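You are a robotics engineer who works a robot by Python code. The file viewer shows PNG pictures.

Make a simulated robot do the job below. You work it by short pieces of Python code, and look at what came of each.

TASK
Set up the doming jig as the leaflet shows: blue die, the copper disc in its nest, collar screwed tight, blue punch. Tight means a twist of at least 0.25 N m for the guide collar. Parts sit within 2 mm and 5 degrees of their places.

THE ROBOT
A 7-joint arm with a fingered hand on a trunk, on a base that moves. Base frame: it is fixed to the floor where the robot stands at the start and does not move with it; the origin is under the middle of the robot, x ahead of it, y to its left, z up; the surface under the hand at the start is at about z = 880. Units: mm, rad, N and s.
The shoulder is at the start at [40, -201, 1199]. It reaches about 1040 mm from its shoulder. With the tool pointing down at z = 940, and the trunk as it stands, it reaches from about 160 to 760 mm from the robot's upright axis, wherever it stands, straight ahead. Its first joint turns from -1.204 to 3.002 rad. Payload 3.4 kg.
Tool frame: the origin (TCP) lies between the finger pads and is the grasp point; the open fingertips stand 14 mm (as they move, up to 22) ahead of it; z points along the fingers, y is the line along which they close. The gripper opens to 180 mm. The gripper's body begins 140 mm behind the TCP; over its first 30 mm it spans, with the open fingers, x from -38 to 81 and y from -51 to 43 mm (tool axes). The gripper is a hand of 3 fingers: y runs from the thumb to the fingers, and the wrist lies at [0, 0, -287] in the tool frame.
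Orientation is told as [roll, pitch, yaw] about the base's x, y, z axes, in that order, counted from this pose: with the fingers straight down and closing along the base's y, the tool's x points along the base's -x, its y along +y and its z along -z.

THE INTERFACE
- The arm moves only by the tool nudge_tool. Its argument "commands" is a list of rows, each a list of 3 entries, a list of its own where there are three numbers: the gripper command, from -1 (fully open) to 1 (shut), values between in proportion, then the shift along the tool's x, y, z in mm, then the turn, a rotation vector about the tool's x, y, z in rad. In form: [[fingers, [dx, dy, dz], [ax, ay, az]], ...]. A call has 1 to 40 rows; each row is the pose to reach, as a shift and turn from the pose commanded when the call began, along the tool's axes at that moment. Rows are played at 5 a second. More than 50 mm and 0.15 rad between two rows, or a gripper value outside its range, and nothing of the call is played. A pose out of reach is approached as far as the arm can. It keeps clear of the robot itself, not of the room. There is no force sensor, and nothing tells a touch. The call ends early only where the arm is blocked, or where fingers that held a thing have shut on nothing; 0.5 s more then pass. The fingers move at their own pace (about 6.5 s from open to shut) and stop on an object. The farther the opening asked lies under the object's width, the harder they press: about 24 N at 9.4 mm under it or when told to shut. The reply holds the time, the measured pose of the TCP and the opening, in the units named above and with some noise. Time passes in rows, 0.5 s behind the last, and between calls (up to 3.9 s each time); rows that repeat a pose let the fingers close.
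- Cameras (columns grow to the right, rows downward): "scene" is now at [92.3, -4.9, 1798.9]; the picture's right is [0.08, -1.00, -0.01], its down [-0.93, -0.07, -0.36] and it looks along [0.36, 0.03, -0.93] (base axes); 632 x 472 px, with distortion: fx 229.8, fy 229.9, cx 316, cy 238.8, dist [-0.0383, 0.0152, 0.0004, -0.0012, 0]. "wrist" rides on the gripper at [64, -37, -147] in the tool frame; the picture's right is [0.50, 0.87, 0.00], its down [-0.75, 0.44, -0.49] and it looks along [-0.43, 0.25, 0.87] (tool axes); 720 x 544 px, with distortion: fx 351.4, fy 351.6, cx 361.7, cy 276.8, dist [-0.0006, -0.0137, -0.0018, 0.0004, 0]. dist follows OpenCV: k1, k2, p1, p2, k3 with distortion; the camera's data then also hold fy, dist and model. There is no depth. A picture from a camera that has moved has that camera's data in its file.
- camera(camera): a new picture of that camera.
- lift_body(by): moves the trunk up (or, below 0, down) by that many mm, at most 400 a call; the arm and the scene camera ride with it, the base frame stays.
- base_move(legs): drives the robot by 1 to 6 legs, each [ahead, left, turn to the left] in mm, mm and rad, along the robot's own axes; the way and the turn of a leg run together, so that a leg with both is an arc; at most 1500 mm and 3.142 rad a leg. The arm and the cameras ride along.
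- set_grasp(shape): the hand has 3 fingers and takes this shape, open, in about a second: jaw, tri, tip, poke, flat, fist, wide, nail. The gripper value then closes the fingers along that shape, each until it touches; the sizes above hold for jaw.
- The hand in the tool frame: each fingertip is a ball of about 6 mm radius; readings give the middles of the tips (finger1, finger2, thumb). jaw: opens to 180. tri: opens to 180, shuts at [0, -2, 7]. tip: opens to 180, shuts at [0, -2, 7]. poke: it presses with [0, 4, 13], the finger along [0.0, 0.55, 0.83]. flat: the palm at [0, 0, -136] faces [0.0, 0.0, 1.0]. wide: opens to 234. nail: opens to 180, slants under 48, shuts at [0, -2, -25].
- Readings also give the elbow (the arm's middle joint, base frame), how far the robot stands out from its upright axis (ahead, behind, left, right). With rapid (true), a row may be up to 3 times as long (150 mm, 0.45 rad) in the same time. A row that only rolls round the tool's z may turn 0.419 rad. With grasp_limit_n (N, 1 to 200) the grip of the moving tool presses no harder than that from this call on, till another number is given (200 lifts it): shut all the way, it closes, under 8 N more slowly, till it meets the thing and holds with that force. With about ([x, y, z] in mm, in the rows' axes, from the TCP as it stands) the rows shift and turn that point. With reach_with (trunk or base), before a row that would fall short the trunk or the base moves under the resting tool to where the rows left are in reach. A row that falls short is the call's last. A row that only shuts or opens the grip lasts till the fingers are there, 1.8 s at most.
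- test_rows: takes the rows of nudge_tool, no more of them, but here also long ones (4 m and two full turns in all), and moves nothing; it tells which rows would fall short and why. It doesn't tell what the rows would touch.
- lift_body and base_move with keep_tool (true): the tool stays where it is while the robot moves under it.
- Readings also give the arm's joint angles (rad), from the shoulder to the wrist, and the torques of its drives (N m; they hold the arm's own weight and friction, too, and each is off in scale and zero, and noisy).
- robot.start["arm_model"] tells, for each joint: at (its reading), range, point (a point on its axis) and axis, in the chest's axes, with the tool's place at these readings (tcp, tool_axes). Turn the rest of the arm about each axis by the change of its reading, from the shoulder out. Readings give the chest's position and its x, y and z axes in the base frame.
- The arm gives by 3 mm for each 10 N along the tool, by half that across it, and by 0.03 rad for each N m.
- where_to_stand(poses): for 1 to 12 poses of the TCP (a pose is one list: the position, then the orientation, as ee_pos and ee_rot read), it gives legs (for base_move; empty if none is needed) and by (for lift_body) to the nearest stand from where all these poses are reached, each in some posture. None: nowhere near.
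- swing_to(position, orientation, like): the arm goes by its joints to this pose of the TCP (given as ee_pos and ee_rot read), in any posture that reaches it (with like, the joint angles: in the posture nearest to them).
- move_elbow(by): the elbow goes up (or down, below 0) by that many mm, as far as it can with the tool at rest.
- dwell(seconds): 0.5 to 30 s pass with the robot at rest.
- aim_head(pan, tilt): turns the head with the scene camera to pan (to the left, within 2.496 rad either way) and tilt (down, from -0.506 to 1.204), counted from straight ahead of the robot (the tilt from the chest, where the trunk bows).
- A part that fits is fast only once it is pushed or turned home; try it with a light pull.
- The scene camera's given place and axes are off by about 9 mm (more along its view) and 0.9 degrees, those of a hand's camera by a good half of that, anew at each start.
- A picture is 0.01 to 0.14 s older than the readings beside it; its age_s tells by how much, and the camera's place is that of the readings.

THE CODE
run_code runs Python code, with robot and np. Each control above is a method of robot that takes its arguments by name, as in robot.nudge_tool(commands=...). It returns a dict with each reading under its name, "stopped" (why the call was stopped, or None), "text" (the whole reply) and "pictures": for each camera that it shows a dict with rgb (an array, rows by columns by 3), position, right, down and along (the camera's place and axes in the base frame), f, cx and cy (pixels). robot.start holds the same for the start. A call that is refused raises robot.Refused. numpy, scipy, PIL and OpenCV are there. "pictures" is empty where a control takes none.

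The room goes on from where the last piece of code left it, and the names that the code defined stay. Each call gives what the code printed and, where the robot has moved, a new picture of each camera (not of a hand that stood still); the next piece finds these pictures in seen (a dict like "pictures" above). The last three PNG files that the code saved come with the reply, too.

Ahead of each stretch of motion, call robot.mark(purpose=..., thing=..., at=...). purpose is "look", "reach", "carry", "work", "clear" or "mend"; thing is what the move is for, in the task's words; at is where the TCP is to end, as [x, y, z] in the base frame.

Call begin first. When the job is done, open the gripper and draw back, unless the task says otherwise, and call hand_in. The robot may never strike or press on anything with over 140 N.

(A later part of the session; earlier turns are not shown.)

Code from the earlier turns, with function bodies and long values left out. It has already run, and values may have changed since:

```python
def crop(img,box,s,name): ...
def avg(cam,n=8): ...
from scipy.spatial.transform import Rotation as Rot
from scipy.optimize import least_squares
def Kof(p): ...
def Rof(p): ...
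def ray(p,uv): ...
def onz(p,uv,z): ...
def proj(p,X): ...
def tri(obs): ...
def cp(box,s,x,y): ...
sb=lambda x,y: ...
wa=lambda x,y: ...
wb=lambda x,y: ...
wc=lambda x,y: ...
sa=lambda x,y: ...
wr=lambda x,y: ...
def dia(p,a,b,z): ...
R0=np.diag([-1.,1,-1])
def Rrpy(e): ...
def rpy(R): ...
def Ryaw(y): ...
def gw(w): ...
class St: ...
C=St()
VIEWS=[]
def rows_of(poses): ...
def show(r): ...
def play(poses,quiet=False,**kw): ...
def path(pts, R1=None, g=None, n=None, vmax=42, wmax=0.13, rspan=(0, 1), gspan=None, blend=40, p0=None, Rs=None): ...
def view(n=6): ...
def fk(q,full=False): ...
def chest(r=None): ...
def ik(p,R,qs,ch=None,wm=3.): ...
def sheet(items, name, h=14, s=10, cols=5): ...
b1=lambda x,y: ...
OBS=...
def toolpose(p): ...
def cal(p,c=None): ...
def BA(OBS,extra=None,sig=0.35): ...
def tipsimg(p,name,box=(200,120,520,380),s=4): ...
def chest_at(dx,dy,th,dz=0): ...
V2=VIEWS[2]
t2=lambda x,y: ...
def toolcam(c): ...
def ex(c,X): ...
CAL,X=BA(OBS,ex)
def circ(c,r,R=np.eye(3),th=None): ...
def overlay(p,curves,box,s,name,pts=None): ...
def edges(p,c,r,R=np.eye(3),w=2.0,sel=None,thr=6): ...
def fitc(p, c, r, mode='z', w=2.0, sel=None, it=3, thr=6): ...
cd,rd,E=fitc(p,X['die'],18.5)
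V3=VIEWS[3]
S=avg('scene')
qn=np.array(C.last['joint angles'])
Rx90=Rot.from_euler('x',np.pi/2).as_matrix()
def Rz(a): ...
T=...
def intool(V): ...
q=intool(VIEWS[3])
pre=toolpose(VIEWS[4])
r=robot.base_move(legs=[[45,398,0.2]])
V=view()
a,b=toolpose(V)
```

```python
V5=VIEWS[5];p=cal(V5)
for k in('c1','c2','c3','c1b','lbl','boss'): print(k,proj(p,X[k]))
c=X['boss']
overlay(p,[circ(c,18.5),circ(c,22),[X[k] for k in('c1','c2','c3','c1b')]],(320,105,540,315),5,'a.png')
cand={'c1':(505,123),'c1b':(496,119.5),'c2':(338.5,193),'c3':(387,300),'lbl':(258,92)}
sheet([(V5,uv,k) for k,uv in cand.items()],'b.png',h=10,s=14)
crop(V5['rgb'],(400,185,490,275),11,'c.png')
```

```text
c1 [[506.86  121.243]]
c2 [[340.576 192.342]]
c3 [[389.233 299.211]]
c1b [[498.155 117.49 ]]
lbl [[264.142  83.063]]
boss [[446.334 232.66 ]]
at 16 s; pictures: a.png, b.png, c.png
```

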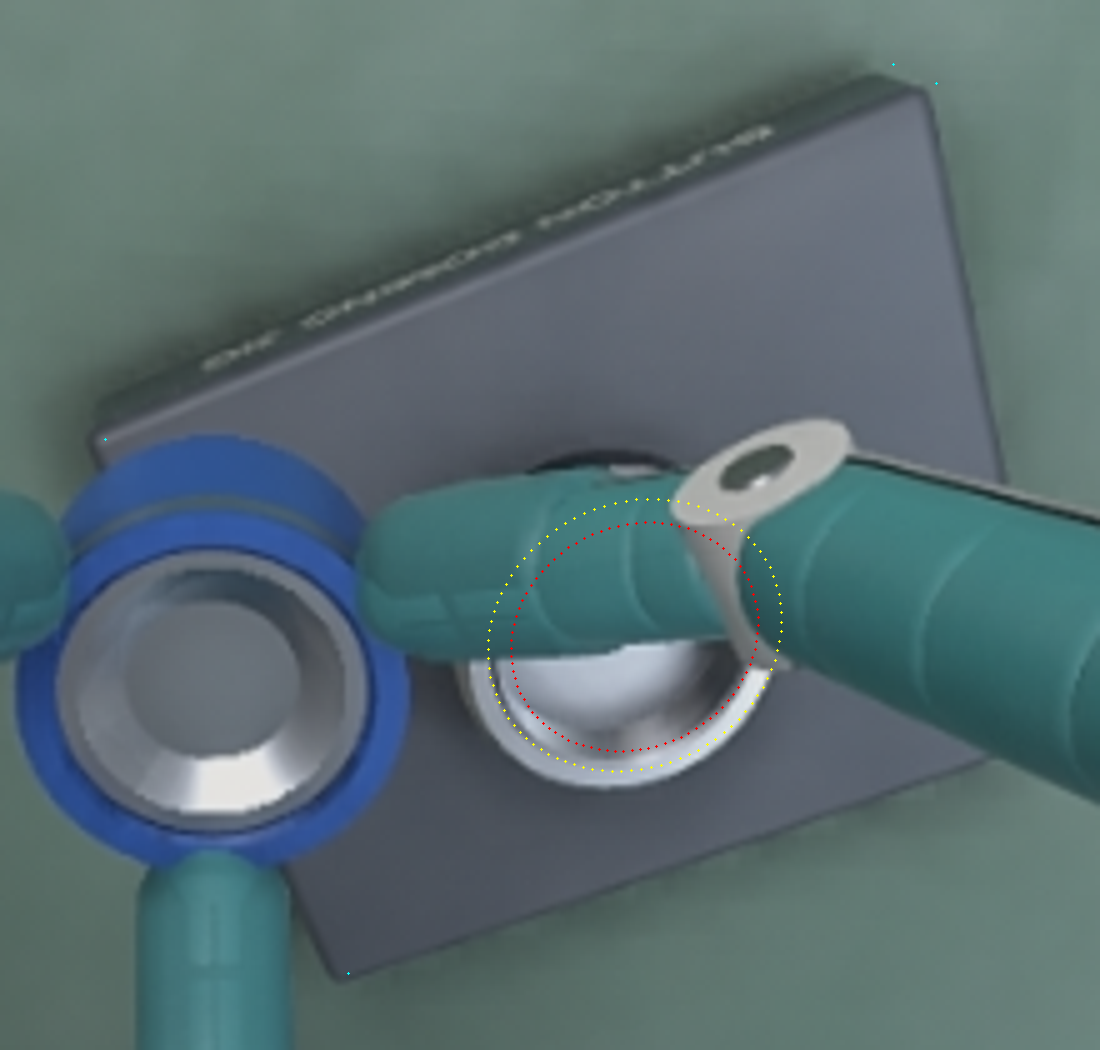

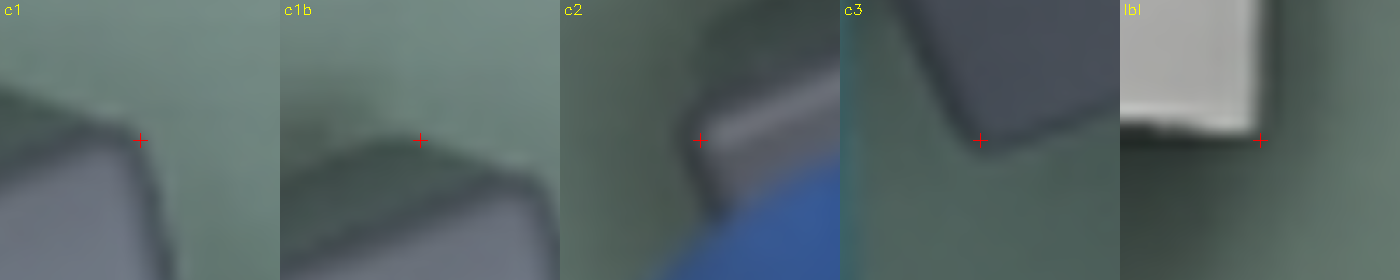

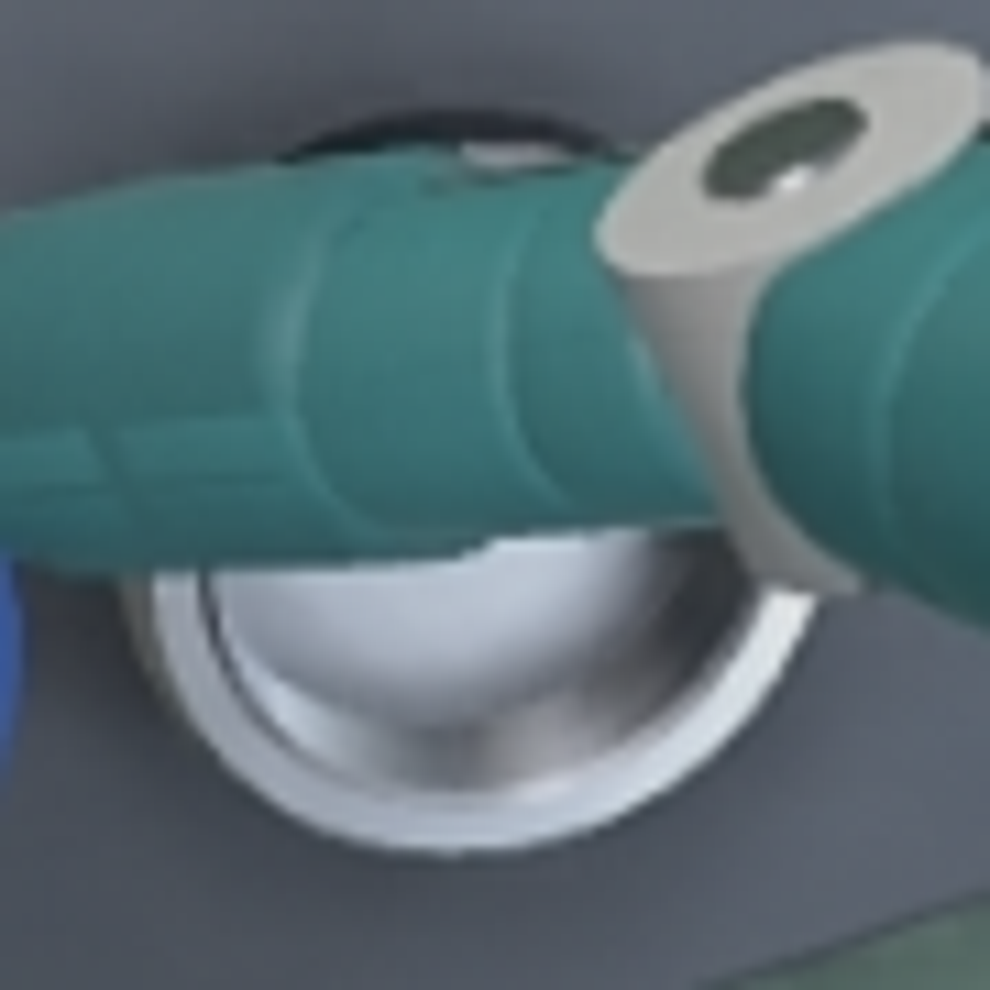

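```python
OBS['c1'][5]=(504.0,122.6);OBS['c1b'][5]=(495,119.3);OBS['c2'][5]=(337.5,192.3);OBS['c3'][5]=(386.8,301.2);OBS['lbl'][5]=(257.6,91.7)
p=cal(V5);c,rr,E=fitc(p,X['boss']+[1.2,2.3,0],22.3,w=2,sel=lambda a:a[1]>240);OBS['boss'][5]=tuple(proj(p,c)[0])
OBS['die'][2]=tuple(proj(cal(V2),cd)[0])
CAL,X=BA(OBS,ex)
a,b=toolpose(V5);C.p=a-Rz(0.196)@np.array([0.3,2.4,2.6]);C.R=Ryaw(1.196)
B=X['boss'].copy()
r=play(path([[B[0],B[1]+1,1000]],n=7));V=view();a,b=toolpose(V);print(a,rpy(b),a-C.p)
p=cal(V);overlay(p,[circ(B,18.5),circ(B,22.3),[X[k] for k in('c1','c2','c3','c1b')]],(300,150,430,290),8,'a.png')
```

```text
circle [536.275 216.757 923.18 ] 23.2 n 53 med 0.081
cal [-4.253  2.755 -0.286] [-2.024 -9.616  4.74 ] sd [1.137 0.392 3.515] [1.298 1.873 0.922] rms 0.28715331806518435
  die [ 620.049 -321.026  906.243] [0.308 0.873 3.724]
  red [ 426.82  -278.02   917.424] [0.494 0.69  3.598]
  rp [ 534.07  -196.215  962.21 ] [0.358 0.753 3.541]
  c1 [509.374 135.899 903.327] [0.427 0.785 3.593]
  c2 [619.907 201.365 903.356] [0.406 0.925 3.596]
  c3 [564.945 295.096 903.438] [0.5   0.938 3.605]
  c1b [509.49  135.702 884.093] [0.436 0.764 3.593]
  boss [536.54  215.84  925.136] [0.469 0.933 3.628]
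  bc [ 592.807 -151.924  893.132] [0.311 0.887 3.583]
  lbr [ 672.729 -279.683  889.802] [0.394 1.053 3.623]
  lbl [684.028 141.307 889.71 ] [0.469 0.952 3.617]
  atr [ 729.284 -258.023  990.828] [1.448 1.278 3.843]
  abr [ 679.156 -256.694  900.285] [0.522 1.065 3.669]
t 17.8 pos [534.3, 218.6, 1001.8] rot [0.004, 0.002, 1.195] w 35.9 stopped None
  tips [[18.7, 9.0, 6.3], [-18.2, 10.6, 5.9], [-0.5, -22.6, 6.1]]
  q [-0.536, 2.307, 0.478, 1.836, -1.04, 1.204, 1.129] tau [17.05, 9.75, 8.94, -3.19, 0.61, -0.07, 0.05]
  elbow [308.7, -36.0, 1406.5] chest [30.4, 389.0, 1200.0] out [576.0, 261.0, 262.0, 570.0]
  cmd [ 536.54  216.84 1000.  ] [0.    0.    1.196]
view 6
[ 535.311  218.558 1001.622] [ 0.003 -0.002  1.195] [-1.229  1.718  1.622]
at 18 s; pictures: scene, wrist, a.png
```

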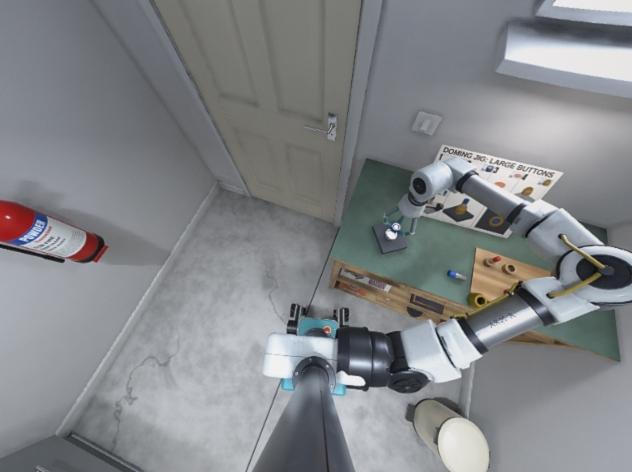

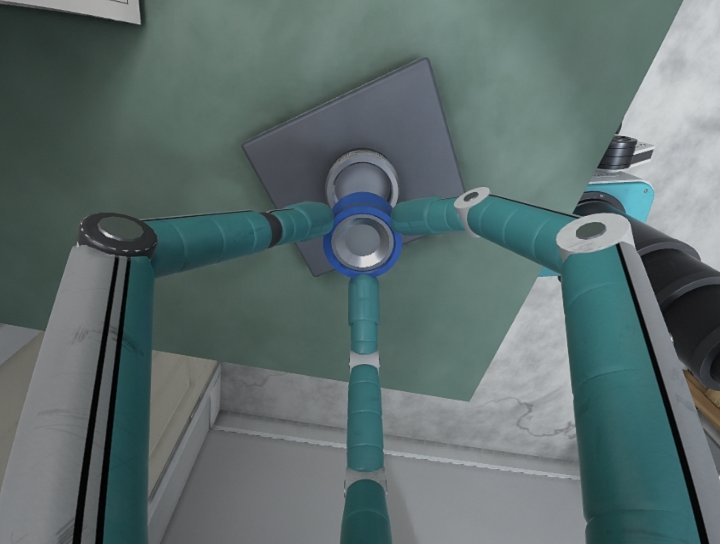

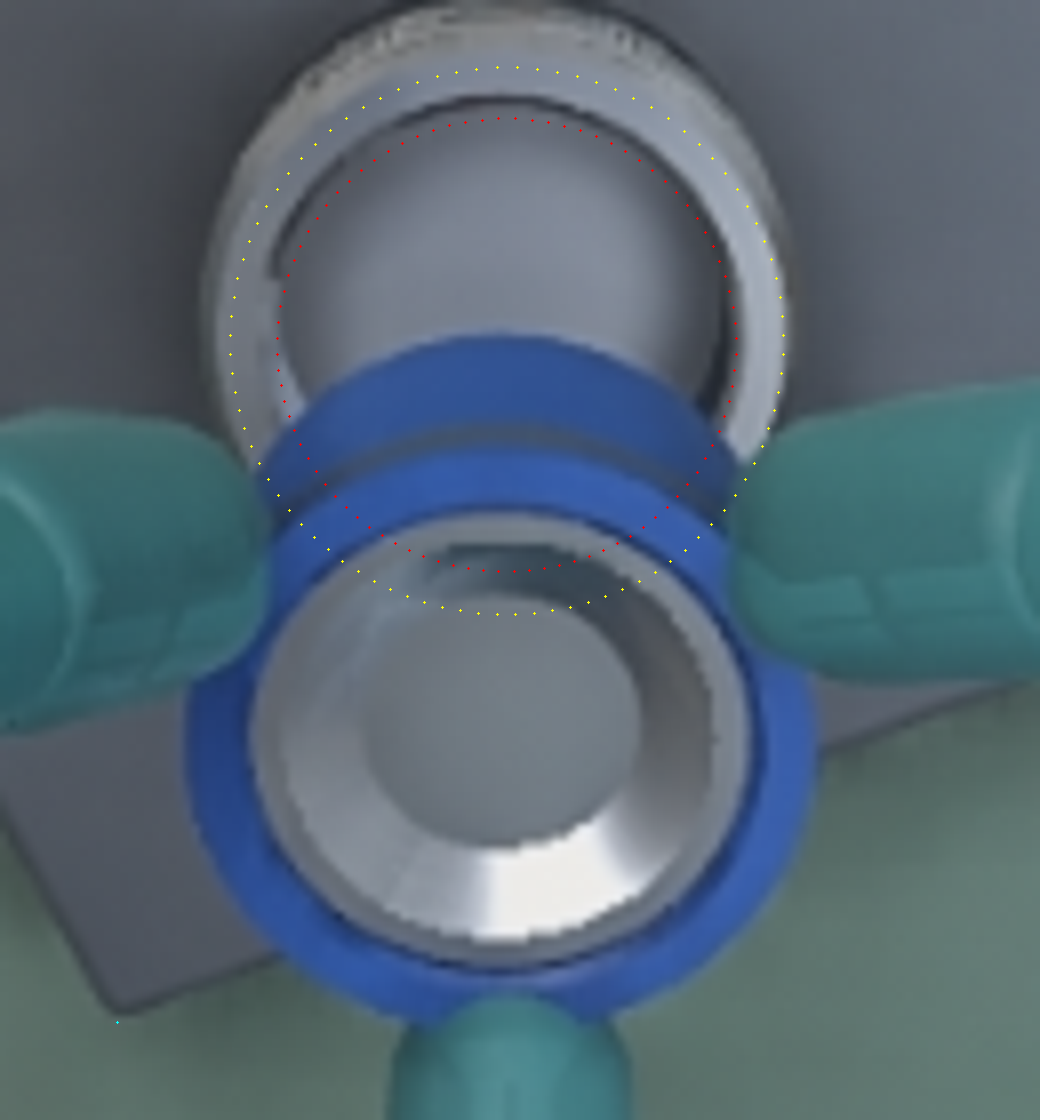

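```python
V6=VIEWS[6];p=cal(V6)
cand={'c1':(428,57),'c2':(242,144.5),'c3':(314.3,277),'lbl':(140.5,24.5)}
sheet([(V6,uv,k) for k,uv in cand.items()],'b.png',h=10,s=14)
for k in cand: print(k,proj(p,X[k]))
c6,r6,E=fitc(p,B,19.4,w=2,sel=lambda a:a[1]<200 and not(a[0]<336 and a[1]>183))
c6o,r6o,E2=fitc(p,c6,23,w=1.5,sel=lambda a:a[1]<205,thr=3)
fitc(cal(V5),B,23,w=2,sel=lambda a:a[1]>240)
overlay(p,[circ(c6,r6),circ(c6o,r6o)],(310,135,415,225),11,'a.png',pts=np.r_[E,E2])
for v in (3,4,5,6):
    q=intool(VIEWS[v]);ct,rt,E=fitc(q,[0,-0.7,-1],18.1,'r',w=2,sel=lambda a:(a[1]<214 and 345<a[0]<380) or (a[1]>238 and abs(a[0]-363)>16))
    cb_,rb_,E2=fitc(q,ct-[0,0,24],18.1,'zr',w=2.5,sel=lambda a:a[1]<205)
overlay(q,[circ(ct,rt),circ(cb_,rb_)],(310,180,415,290),10,'c.png',pts=np.r_[E,E2])
```

```text
c1 [[427.176  57.826]]
c2 [[241.753 145.627]]
c3 [[314.172 277.255]]
lbl [[140.272  24.225]]
circle [537.207 215.23  925.136] 19.64 n 59 med 0.058
circle [537.119 215.285 925.136] 22.95 n 69 med 0.087
circle [536.375 215.915 925.136] 23.07 n 53 med 0.085
circle [-0.824 -0.747 -0.159] 18.1 n 68 med 0.051
circle [ -0.559  -0.88  -24.159] 18.1 n 28 med 0.05
circle [-0.427 -1.497 -1.113] 18.1 n 65 med 0.05
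circle [ -0.435  -1.452 -25.113] 18.1 n 34 med 0.049
circle [-0.813 -1.797 -0.166] 18.1 n 67 med 0.045
circle [ -0.548  -1.751 -24.166] 18.1 n 34 med 0.048
circle [-1.411 -2.108  0.381] 18.1 n 67 med 0.047
circle [ -0.885  -1.823 -23.619] 18.1 n 34 med 0.047
at 18 s; pictures: b.png, a.png, c.png
```

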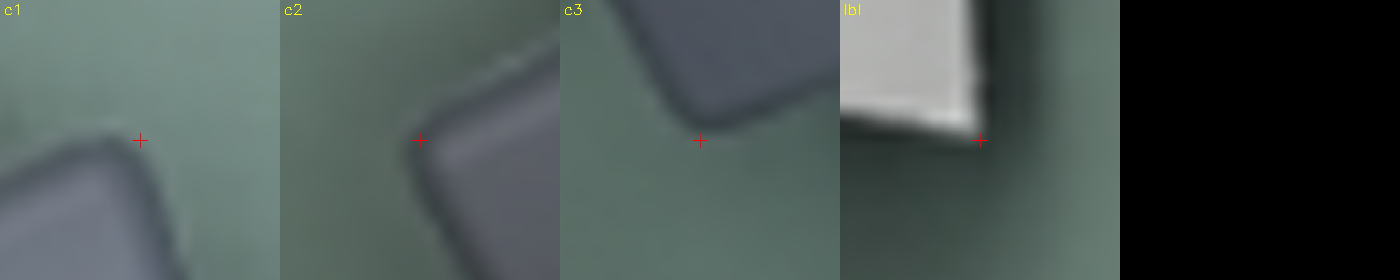

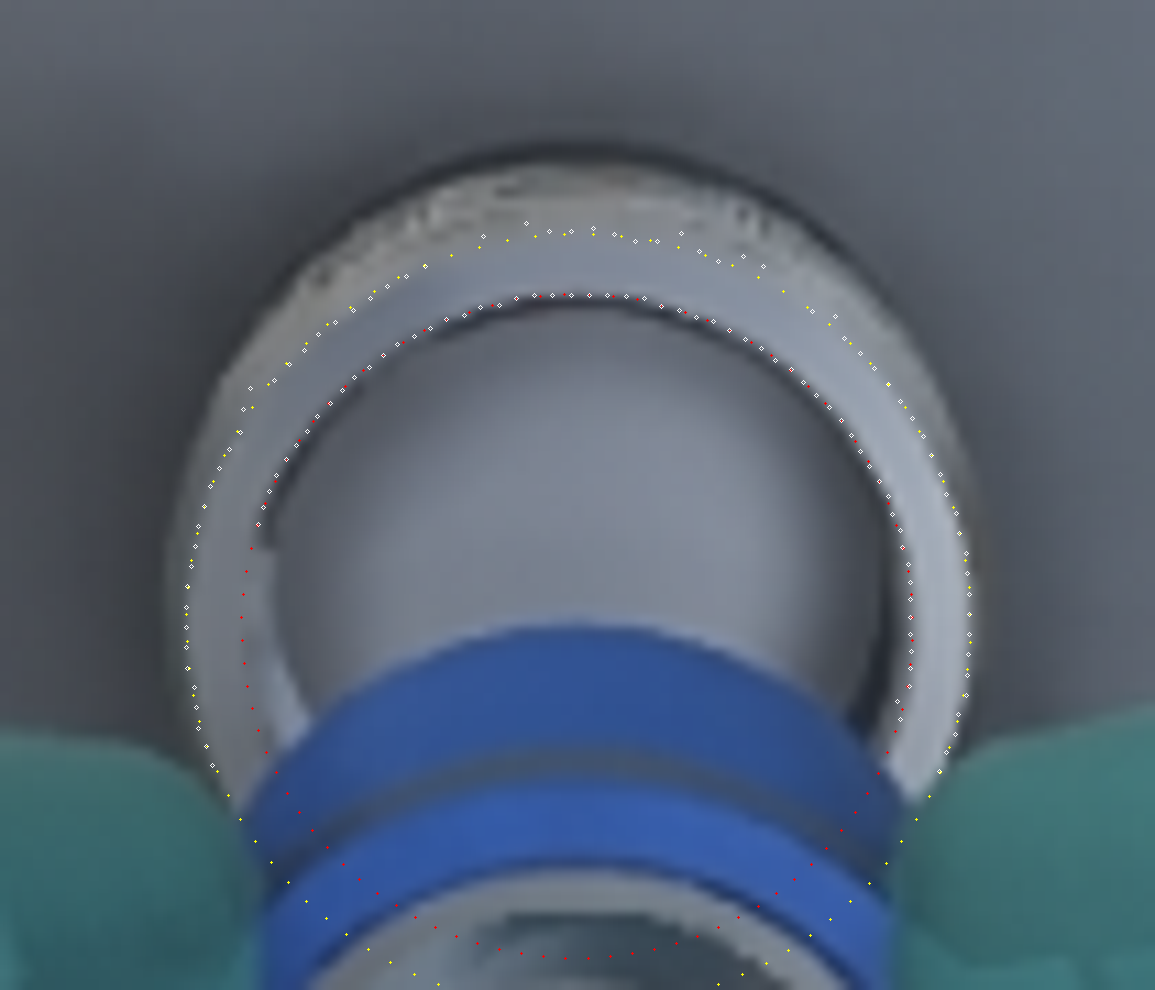

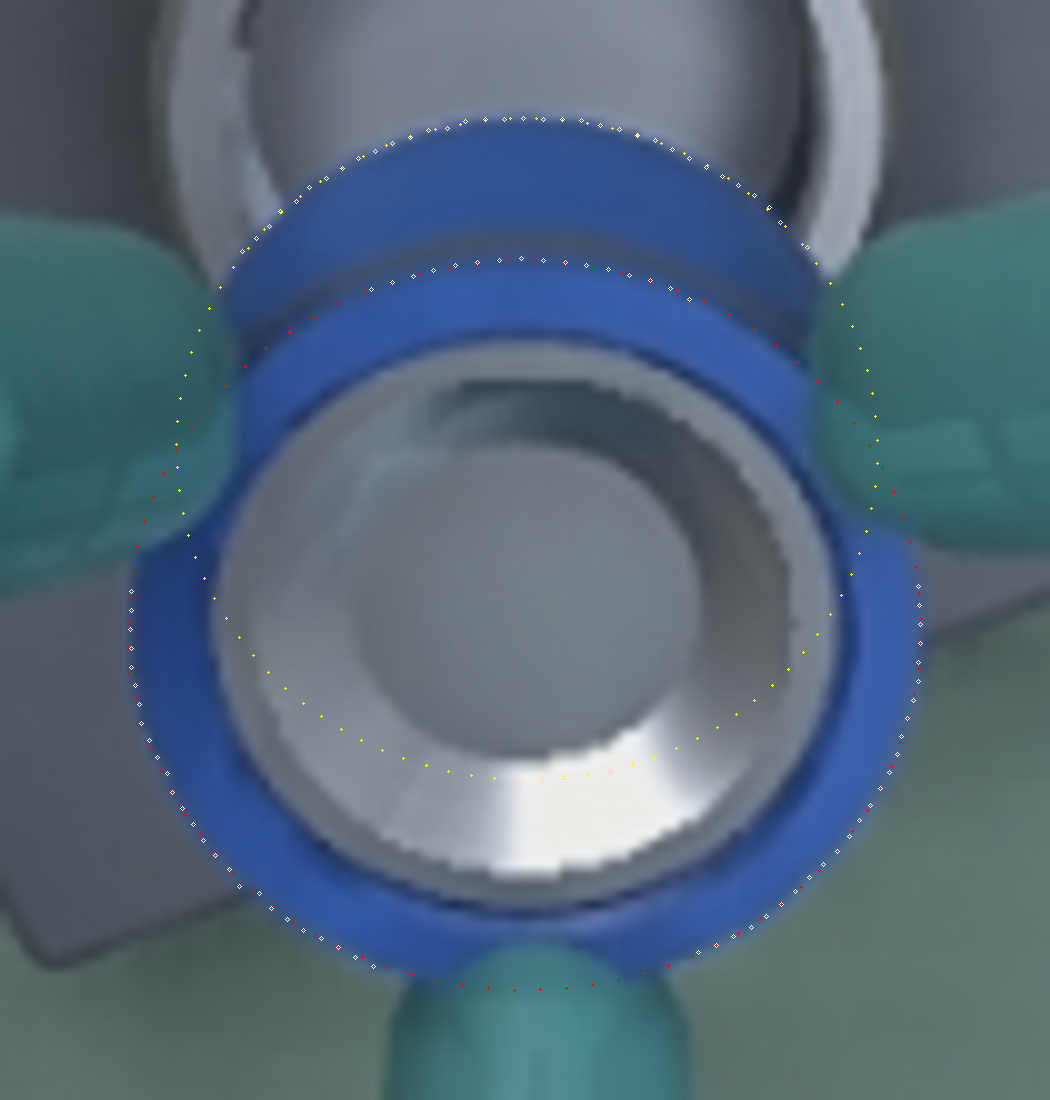

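```python
OBS['c1'][6]=(426.9,56.7);OBS['c2'][6]=(240.9,144.3);OBS['c3'][6]=(314.3,276.5);OBS['lbl'][6]=(140.5,23.9);OBS['boss'][6]=tuple(proj(cal(V6),c6)[0])
def BA(OBS,extra=None,sig=0.35,sp=0.3,sr=0.0008,verbose=True):
    ks=list(OBS);X0=np.array([tri([(cal(VIEWS[v]),o) for v,o in OBS[k].items()])[0] for k in ks]);vs=sorted({v for o in OBS.values() for v in o});nx=X0.size
    def f(x):
        c=x[:6];X=x[6:6+nx].reshape(-1,3);D=x[6+nx:].reshape(-1,6);res=[c[:3]/3.5,c[3:]/0.006,(D/np.r_[[sp]*3,[sr]*3]).ravel()]
        for v,d in zip(vs,D):
            idx=[i for i,k in enumerate(ks) if v in OBS[k]]
            res.append((proj(cal(VIEWS[v],c+d),X[idx])-np.array([OBS[ks[i]][v] for i in idx])).ravel()/sig)
        if extra: res.append(extra(c,dict(zip(ks,X))))
        return np.concatenate(res)
    sc=np.r_[1,1,1,.003,.003,.003]
    s=least_squares(f,np.r_[CAL,X0.ravel(),np.zeros(6*len(vs))],x_scale=np.r_[sc,np.ones(nx),np.tile(sc,len(vs))],loss='soft_l1',f_scale=2)
    sd=np.sqrt(np.diag(np.linalg.inv(s.jac.T@s.jac)))
    print('cal',s.x[:3],s.x[3:6]*1000,'sd',sd[:3],sd[3:6]*1000,'cost',s.cost)
    X=dict(zip(ks,s.x[6:6+nx].reshape(-1,3)))
    if verbose:
        for k in ks: print(' ',k,X[k])
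        for v,d in zip(vs,s.x[6+nx:].reshape(-1,6)): print('  view',v,d[:3],d[3:]*1000)
    return s.x[:6],X
CAL,X=BA(OBS,ex)
def held_die(V):
    q=intool(V);ct,rt,E=fitc(q,[-0.7,-1.5,-0.6],18.1,'z',w=2,sel=lambda a:(a[1]<214 and 345<a[0]<380) or (a[1]>238 and abs(a[0]-363)>16))
    cb_,rb_,E2=fitc(q,ct-[0,0,23.7],18.1,'zr',w=2.,sel=lambda a:a[1]<205);return R0@ct,R0@cb_
ct,cb_=held_die(V6);B=X['boss'].copy()
a,b=toolpose(V6);bot=a+b@cb_;print('die bottom',bot)
tgt=C.p+(B+[0,0,5.5]-bot);print(tgt)
r=play(path([tgt],n=6));V=view();a,b=toolpose(V);print(a,rpy(b),a-C.p)
p=cal(V);ct,cb_=held_die(V);bot=a+b@cb_;print('die bottom',bot)
c7,r7,E=fitc(p,B,19.6,'zr',w=1.5,sel=lambda a:a[1]<203)
overlay(p,[circ(B,19.6),circ(B,23),circ(bot,18.1)],(305,160,420,285),9,'a.png',pts=E)
sheet([(V,proj(p,X[k])[0],k) for k in('c1','c2','c3')],'b.png',h=10,s=14)
```

```text
cal [-4.874  2.682  0.096] [-1.549 -7.678  5.831] sd [1.301 0.476 3.499] [1.413 2.304 1.243] cost 15.663162036585234
  die [ 620.033 -320.68   905.754]
  red [ 426.694 -277.196  916.684]
  rp [ 534.051 -195.599  961.753]
  c1 [509.385 136.012 903.813]
  c2 [619.704 201.087 903.904]
  c3 [564.665 294.568 903.964]
  c1b [509.439 135.851 884.575]
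  boss [536.775 215.579 925.86 ]
  bc [ 592.785 -151.105  892.337]
  lbr [ 672.708 -279.314  889.162]
  lbl [683.615 141.639 889.09 ]
  atr [ 730.739 -256.857  989.362]
  abr [ 679.494 -255.641  898.642]
  view 0 [-0.026  0.175  0.226] [0.582 0.031 0.206]
  view 1 [-0.12  -0.149 -0.227] [-0.611 -0.182 -0.168]
  view 2 [ 0.218 -0.036  0.003] [0.117 0.084 0.054]
  view 5 [ 0.078 -0.02   0.169] [ 0.18   0.164 -0.07 ]
  view 6 [-0.104  0.171 -0.172] [-0.305 -0.047  0.069]
circle [-0.791 -1.803 -0.6  ] 18.17 n 67 med 0.048
circle [ -0.451  -1.595 -24.3  ] 18.1 n 34 med 0.049
die bottom [536.576 217.619 977.317]
[536.739 214.8   954.043]
t 19.4 pos [535.1, 216.4, 954.5] rot [0.004, 0.0, 1.195] w 35.7 stopped None
  tips [[18.6, 9.9, 6.4], [-18.1, 9.9, 5.9], [-0.5, -22.6, 6.1]]
  q [-0.623, 2.3, 0.469, 1.85, -1.101, 1.121, 1.157] tau [17.37, 9.84, 8.93, -2.65, 0.58, -0.09, 0.0]
  elbow [325.8, -35.4, 1388.9] chest [29.8, 388.9, 1201.4] out [580.0, 261.0, 262.0, 572.0]
  cmd [536.739 214.8   954.043] [0.    0.    1.196]
view 7
[535.133 217.023 954.635] [0.004 0.    1.197] [-1.606  2.223  0.592]
circle [-1.418 -1.728 -0.6  ] 18.19 n 65 med 0.047
circle [ -0.909  -1.608 -24.3  ] 18.1 n 35 med 0.052
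die bottom [536.207 215.621 930.329]
circle [535.749 215.067 925.86 ] 19.6 n 36 med 0.051
at 19 s; pictures: scene, wrist, a.png, b.png
```

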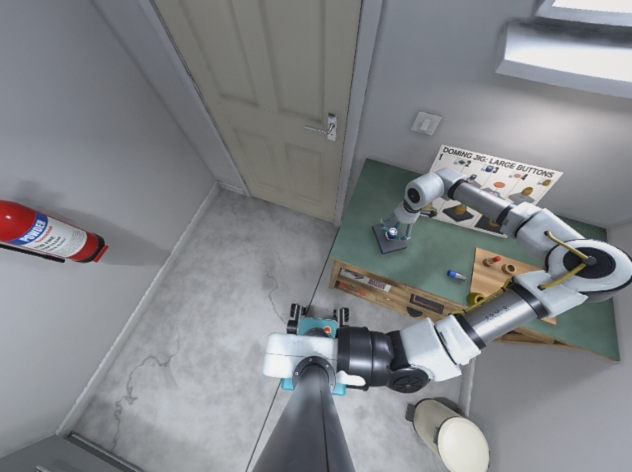

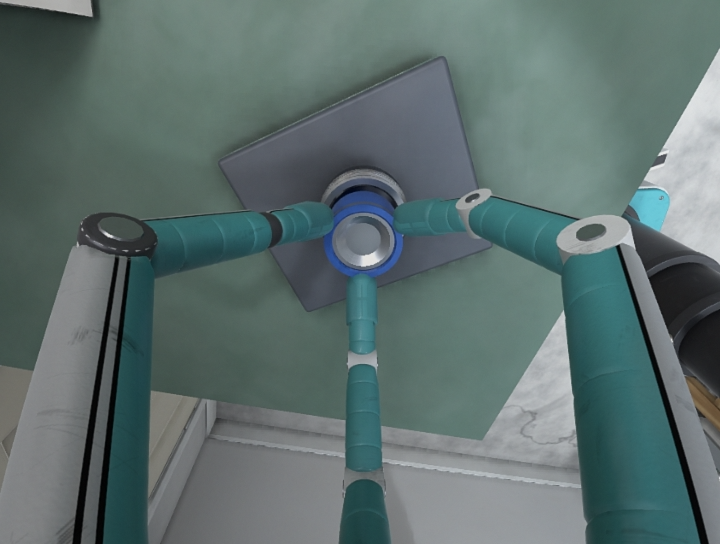

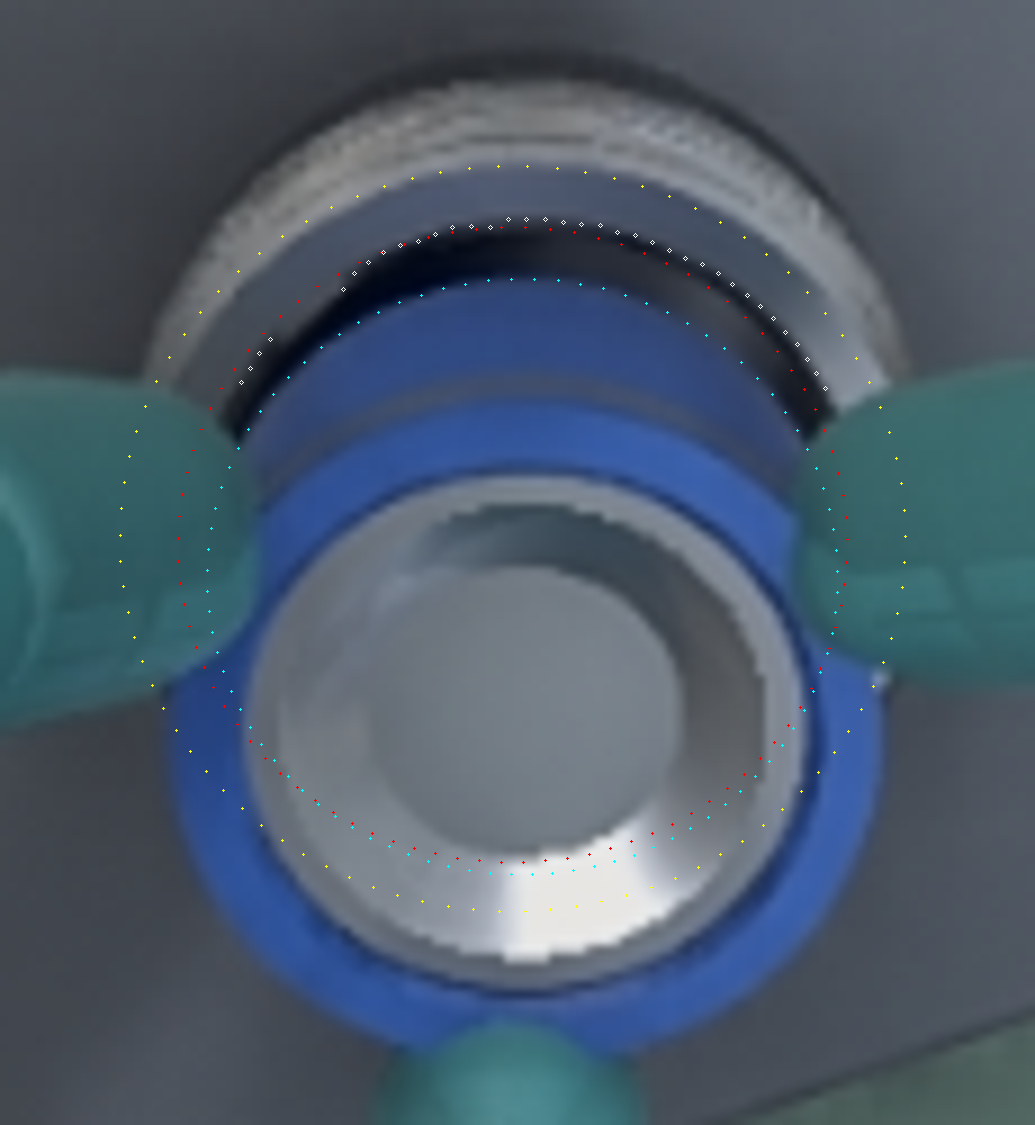

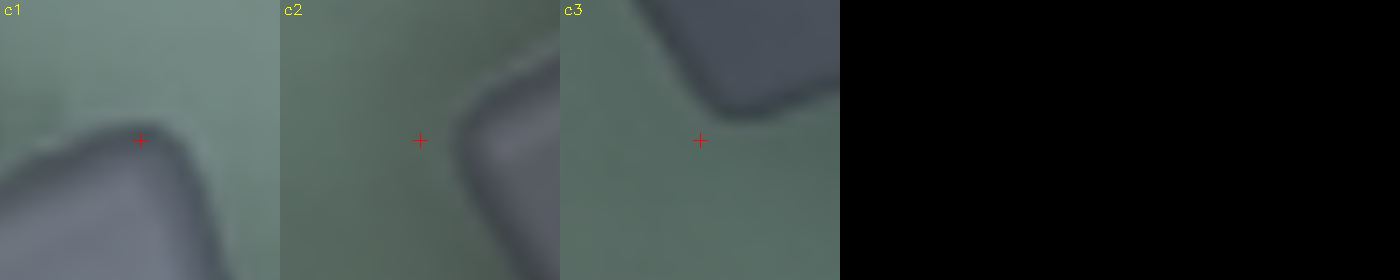

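```python
V=view();a,b=toolpose(V);print(a,rpy(b),a-C.p)
p=cal(V);ct,cb_=held_die(V);bot=a+b@cb_;print('die bottom',bot)
c7,r7,E=fitc(p,B+[-1,-.5,0],19.6,'zr',w=1.5,sel=lambda a:a[1]<203 and a[0]>348)
c8,r8,E2=fitc(p,c7,23,'zr',w=1.2,sel=lambda a:a[1]<200,thr=3)
overlay(p,[circ(c7,19.6),circ(c8,23),circ(bot,18.1)],(305,160,420,230),11,'a.png',pts=np.r_[E,E2])
sheet([(V,proj(p,X[k])[0],k) for k in('c1','c2','c3')],'b.png',h=10,s=14)
```

```text
view 8
[535.133 217.023 954.635] [0.004 0.    1.197] [-1.606  2.223  0.592]
circle [-1.421 -1.726 -0.6  ] 18.19 n 65 med 0.05
circle [ -0.924  -1.599 -24.3  ] 18.1 n 35 med 0.047
die bottom [536.193 215.61  930.329]
circle [535.811 215.036 925.86 ] 19.6 n 28 med 0.046
circle [535.767 215.332 925.86 ] 23 n 40 med 0.049
at 19 s; pictures: a.png, b.png
```

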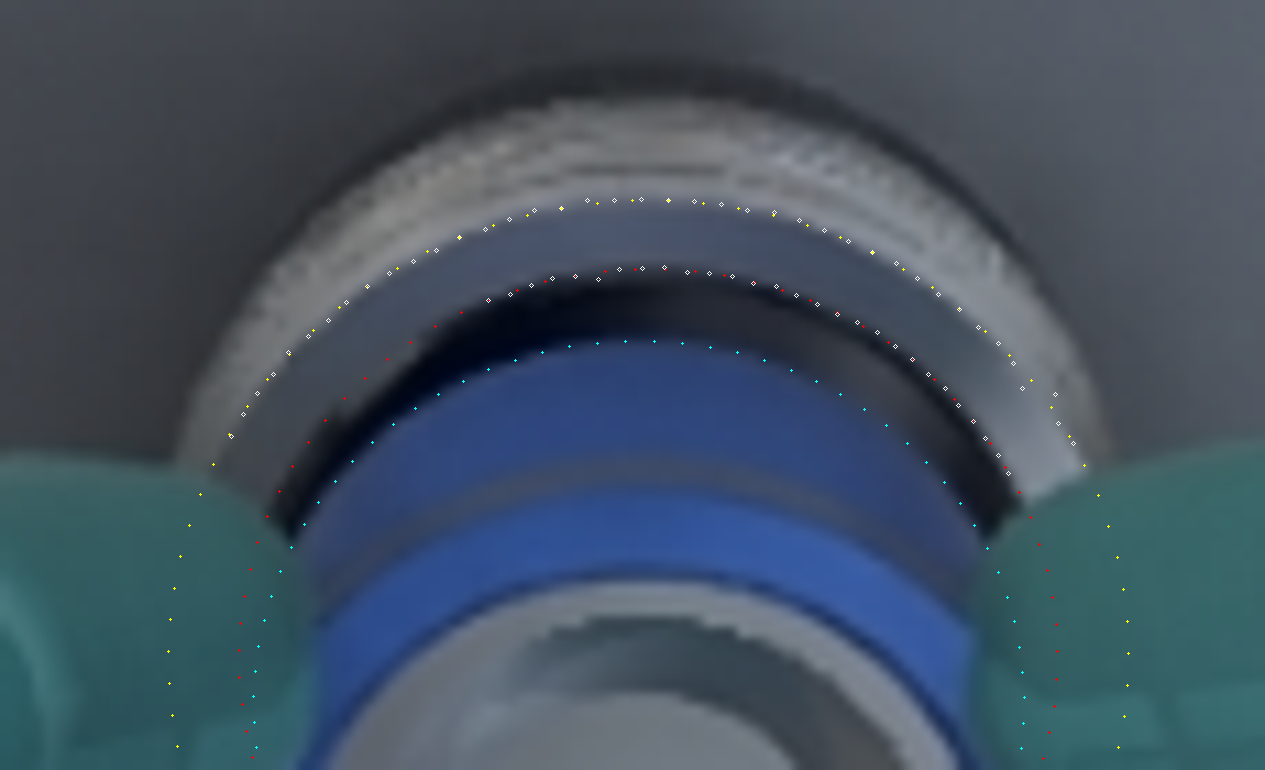

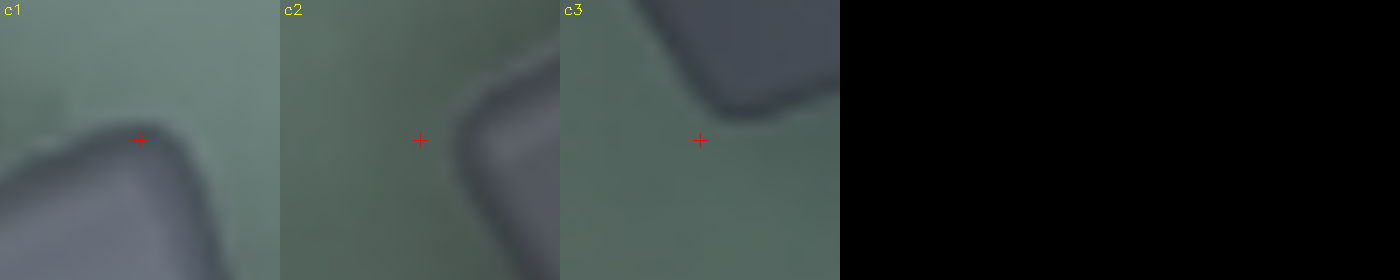

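```python
s=C.p+[-0.45,-0.4,0]
r=play([(s-[0,0,d],C.R,C.g) for d in (1,3,4.5,6,8,10.5,13,15,16)]);V=view();a,b=toolpose(V);print(a,rpy(b),a-C.p)
p=cal(V);ct,cb_=held_die(V);bot=a+b@cb_;print('die bottom',bot,'top',a+b@ct)
overlay(p,[circ(B,19.6),circ(B,23),circ(bot,18.1)],(305,160,420,285),9,'a.png')
sheet([(V,proj(p,X[k])[0],k) for k in('c1','c2','c3')],'b.png',h=10,s=14)
```

```text
t 21.5 pos [534.6, 217.3, 940.6] rot [0.004, 0.0, 1.195] w 34.9 stopped None
  tips [[20.0, 10.2, 7.1], [-17.8, 10.0, 5.6], [-0.5, -22.6, 6.1]]
  q [-0.648, 2.304, 0.459, 1.855, -1.117, 1.089, 1.164] tau [17.04, 9.92, 8.72, -2.24, 0.58, -0.04, -0.08]
  elbow [329.1, -32.8, 1386.8] chest [29.9, 388.9, 1201.4] out [580.0, 261.0, 262.0, 571.0]
  cmd [536.289 214.4   938.043] [0.    0.    1.196]
view 9
[534.336 216.969 941.849] [0.004 0.    1.195] [-1.952  2.568  3.806]
circle [-2.229 -1.848 -0.6  ] 18.25 n 59 med 0.104
circle [ -3.723  -1.163 -24.3  ] 18.1 n 30 med 0.189
die bottom [533.953 213.113 917.545] top [535.235 214.218 941.242]
at 21 s; pictures: scene, wrist, a.png, b.png
```

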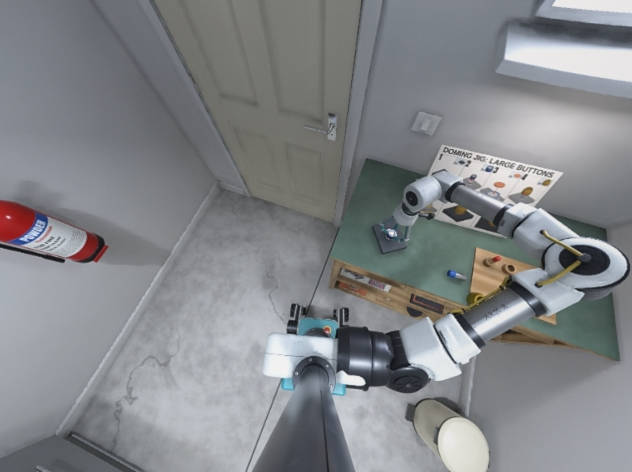

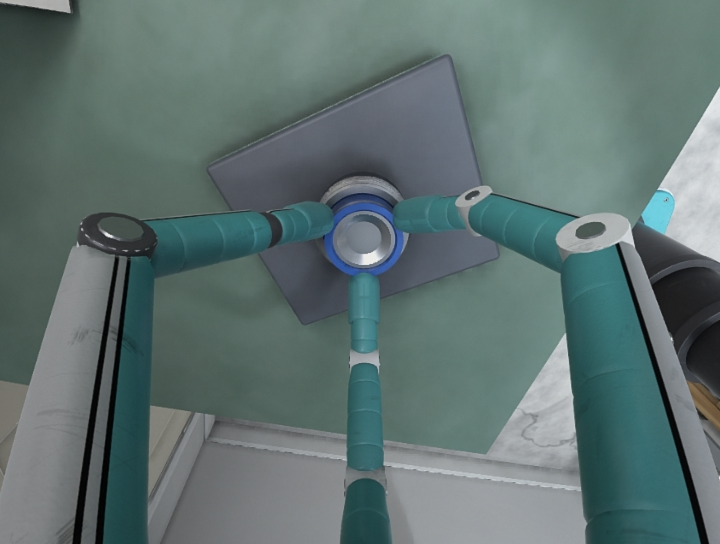

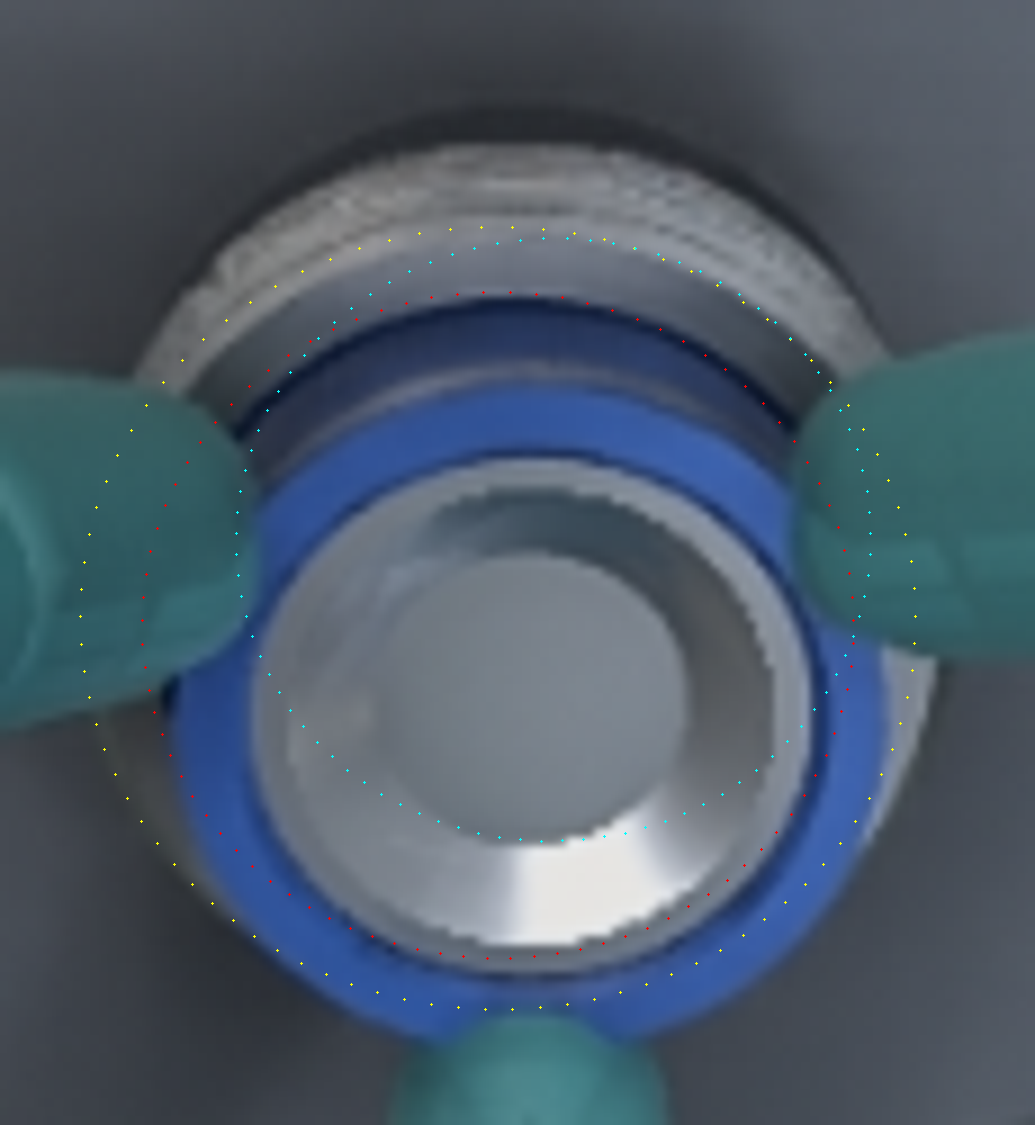

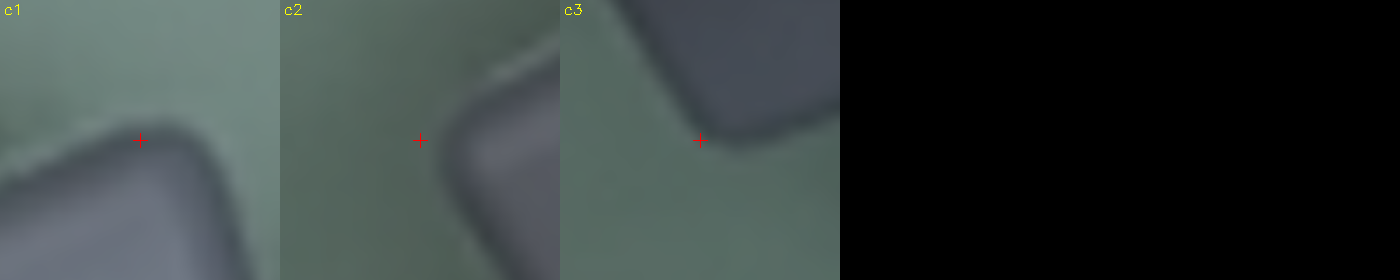

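```python
robot.mark(purpose='clear',thing='blue die',at=[536,214,1000])
ps=[(C.p,C.R,gw(48))]+path([C.p+[0,0,62]],g=gw(48),n=6)
r=play(ps);V=view();a,b=toolpose(V);print(a,rpy(b),a-C.p)
p=cal(V)
ct,rt,E=fitc(p,[535.8,215.2,939],18.1,'z',w=2)
overlay(p,[circ(ct,rt),circ(np.r_[ct[:2],B[2]],23)],(310,135,420,245),10,'a.png')
sheet([(V,proj(p,X[k])[0],k) for k in('c1','c2','c3')],'b.png',h=10,s=14)
print(tri([(cal(VIEWS[0]),wb(170,141)),(cal(VIEWS[4]),(569.5,21))]))
crop(VIEWS[4]['rgb'],(525,0,615,70),11,'c.png')
```

```text
t 24.3 pos [534.9, 217.9, 1002.2] rot [0.004, 0.0, 1.195] w 46.6 stopped None
  tips [[26.3, 14.9, 6.8], [-26.4, 14.8, 8.6], [0.1, -29.7, 7.4]]
  q [-0.539, 2.306, 0.478, 1.833, -1.04, 1.206, 1.126] tau [16.57, 9.81, 8.44, -3.51, 0.67, 0.15, -0.06]
  elbow [310.4, -36.0, 1405.6] chest [29.5, 389.0, 1201.4] out [576.0, 261.0, 262.0, 570.0]
  cmd [ 536.289  214.4   1000.043] [0.    0.    1.196]
view 10
[ 535.163  218.084 1003.071] [0.005 0.    1.197] [-1.126  3.684  3.027]
circle [535.849 215.737 939.   ] 18.25 n 106 med 0.152
(array([ 411.648, -405.173,  901.443]), [array([0.9, 0.4]), array([ 0.3, -2. ])])
at 24 s; pictures: scene, wrist, a.png, b.png, c.png
```

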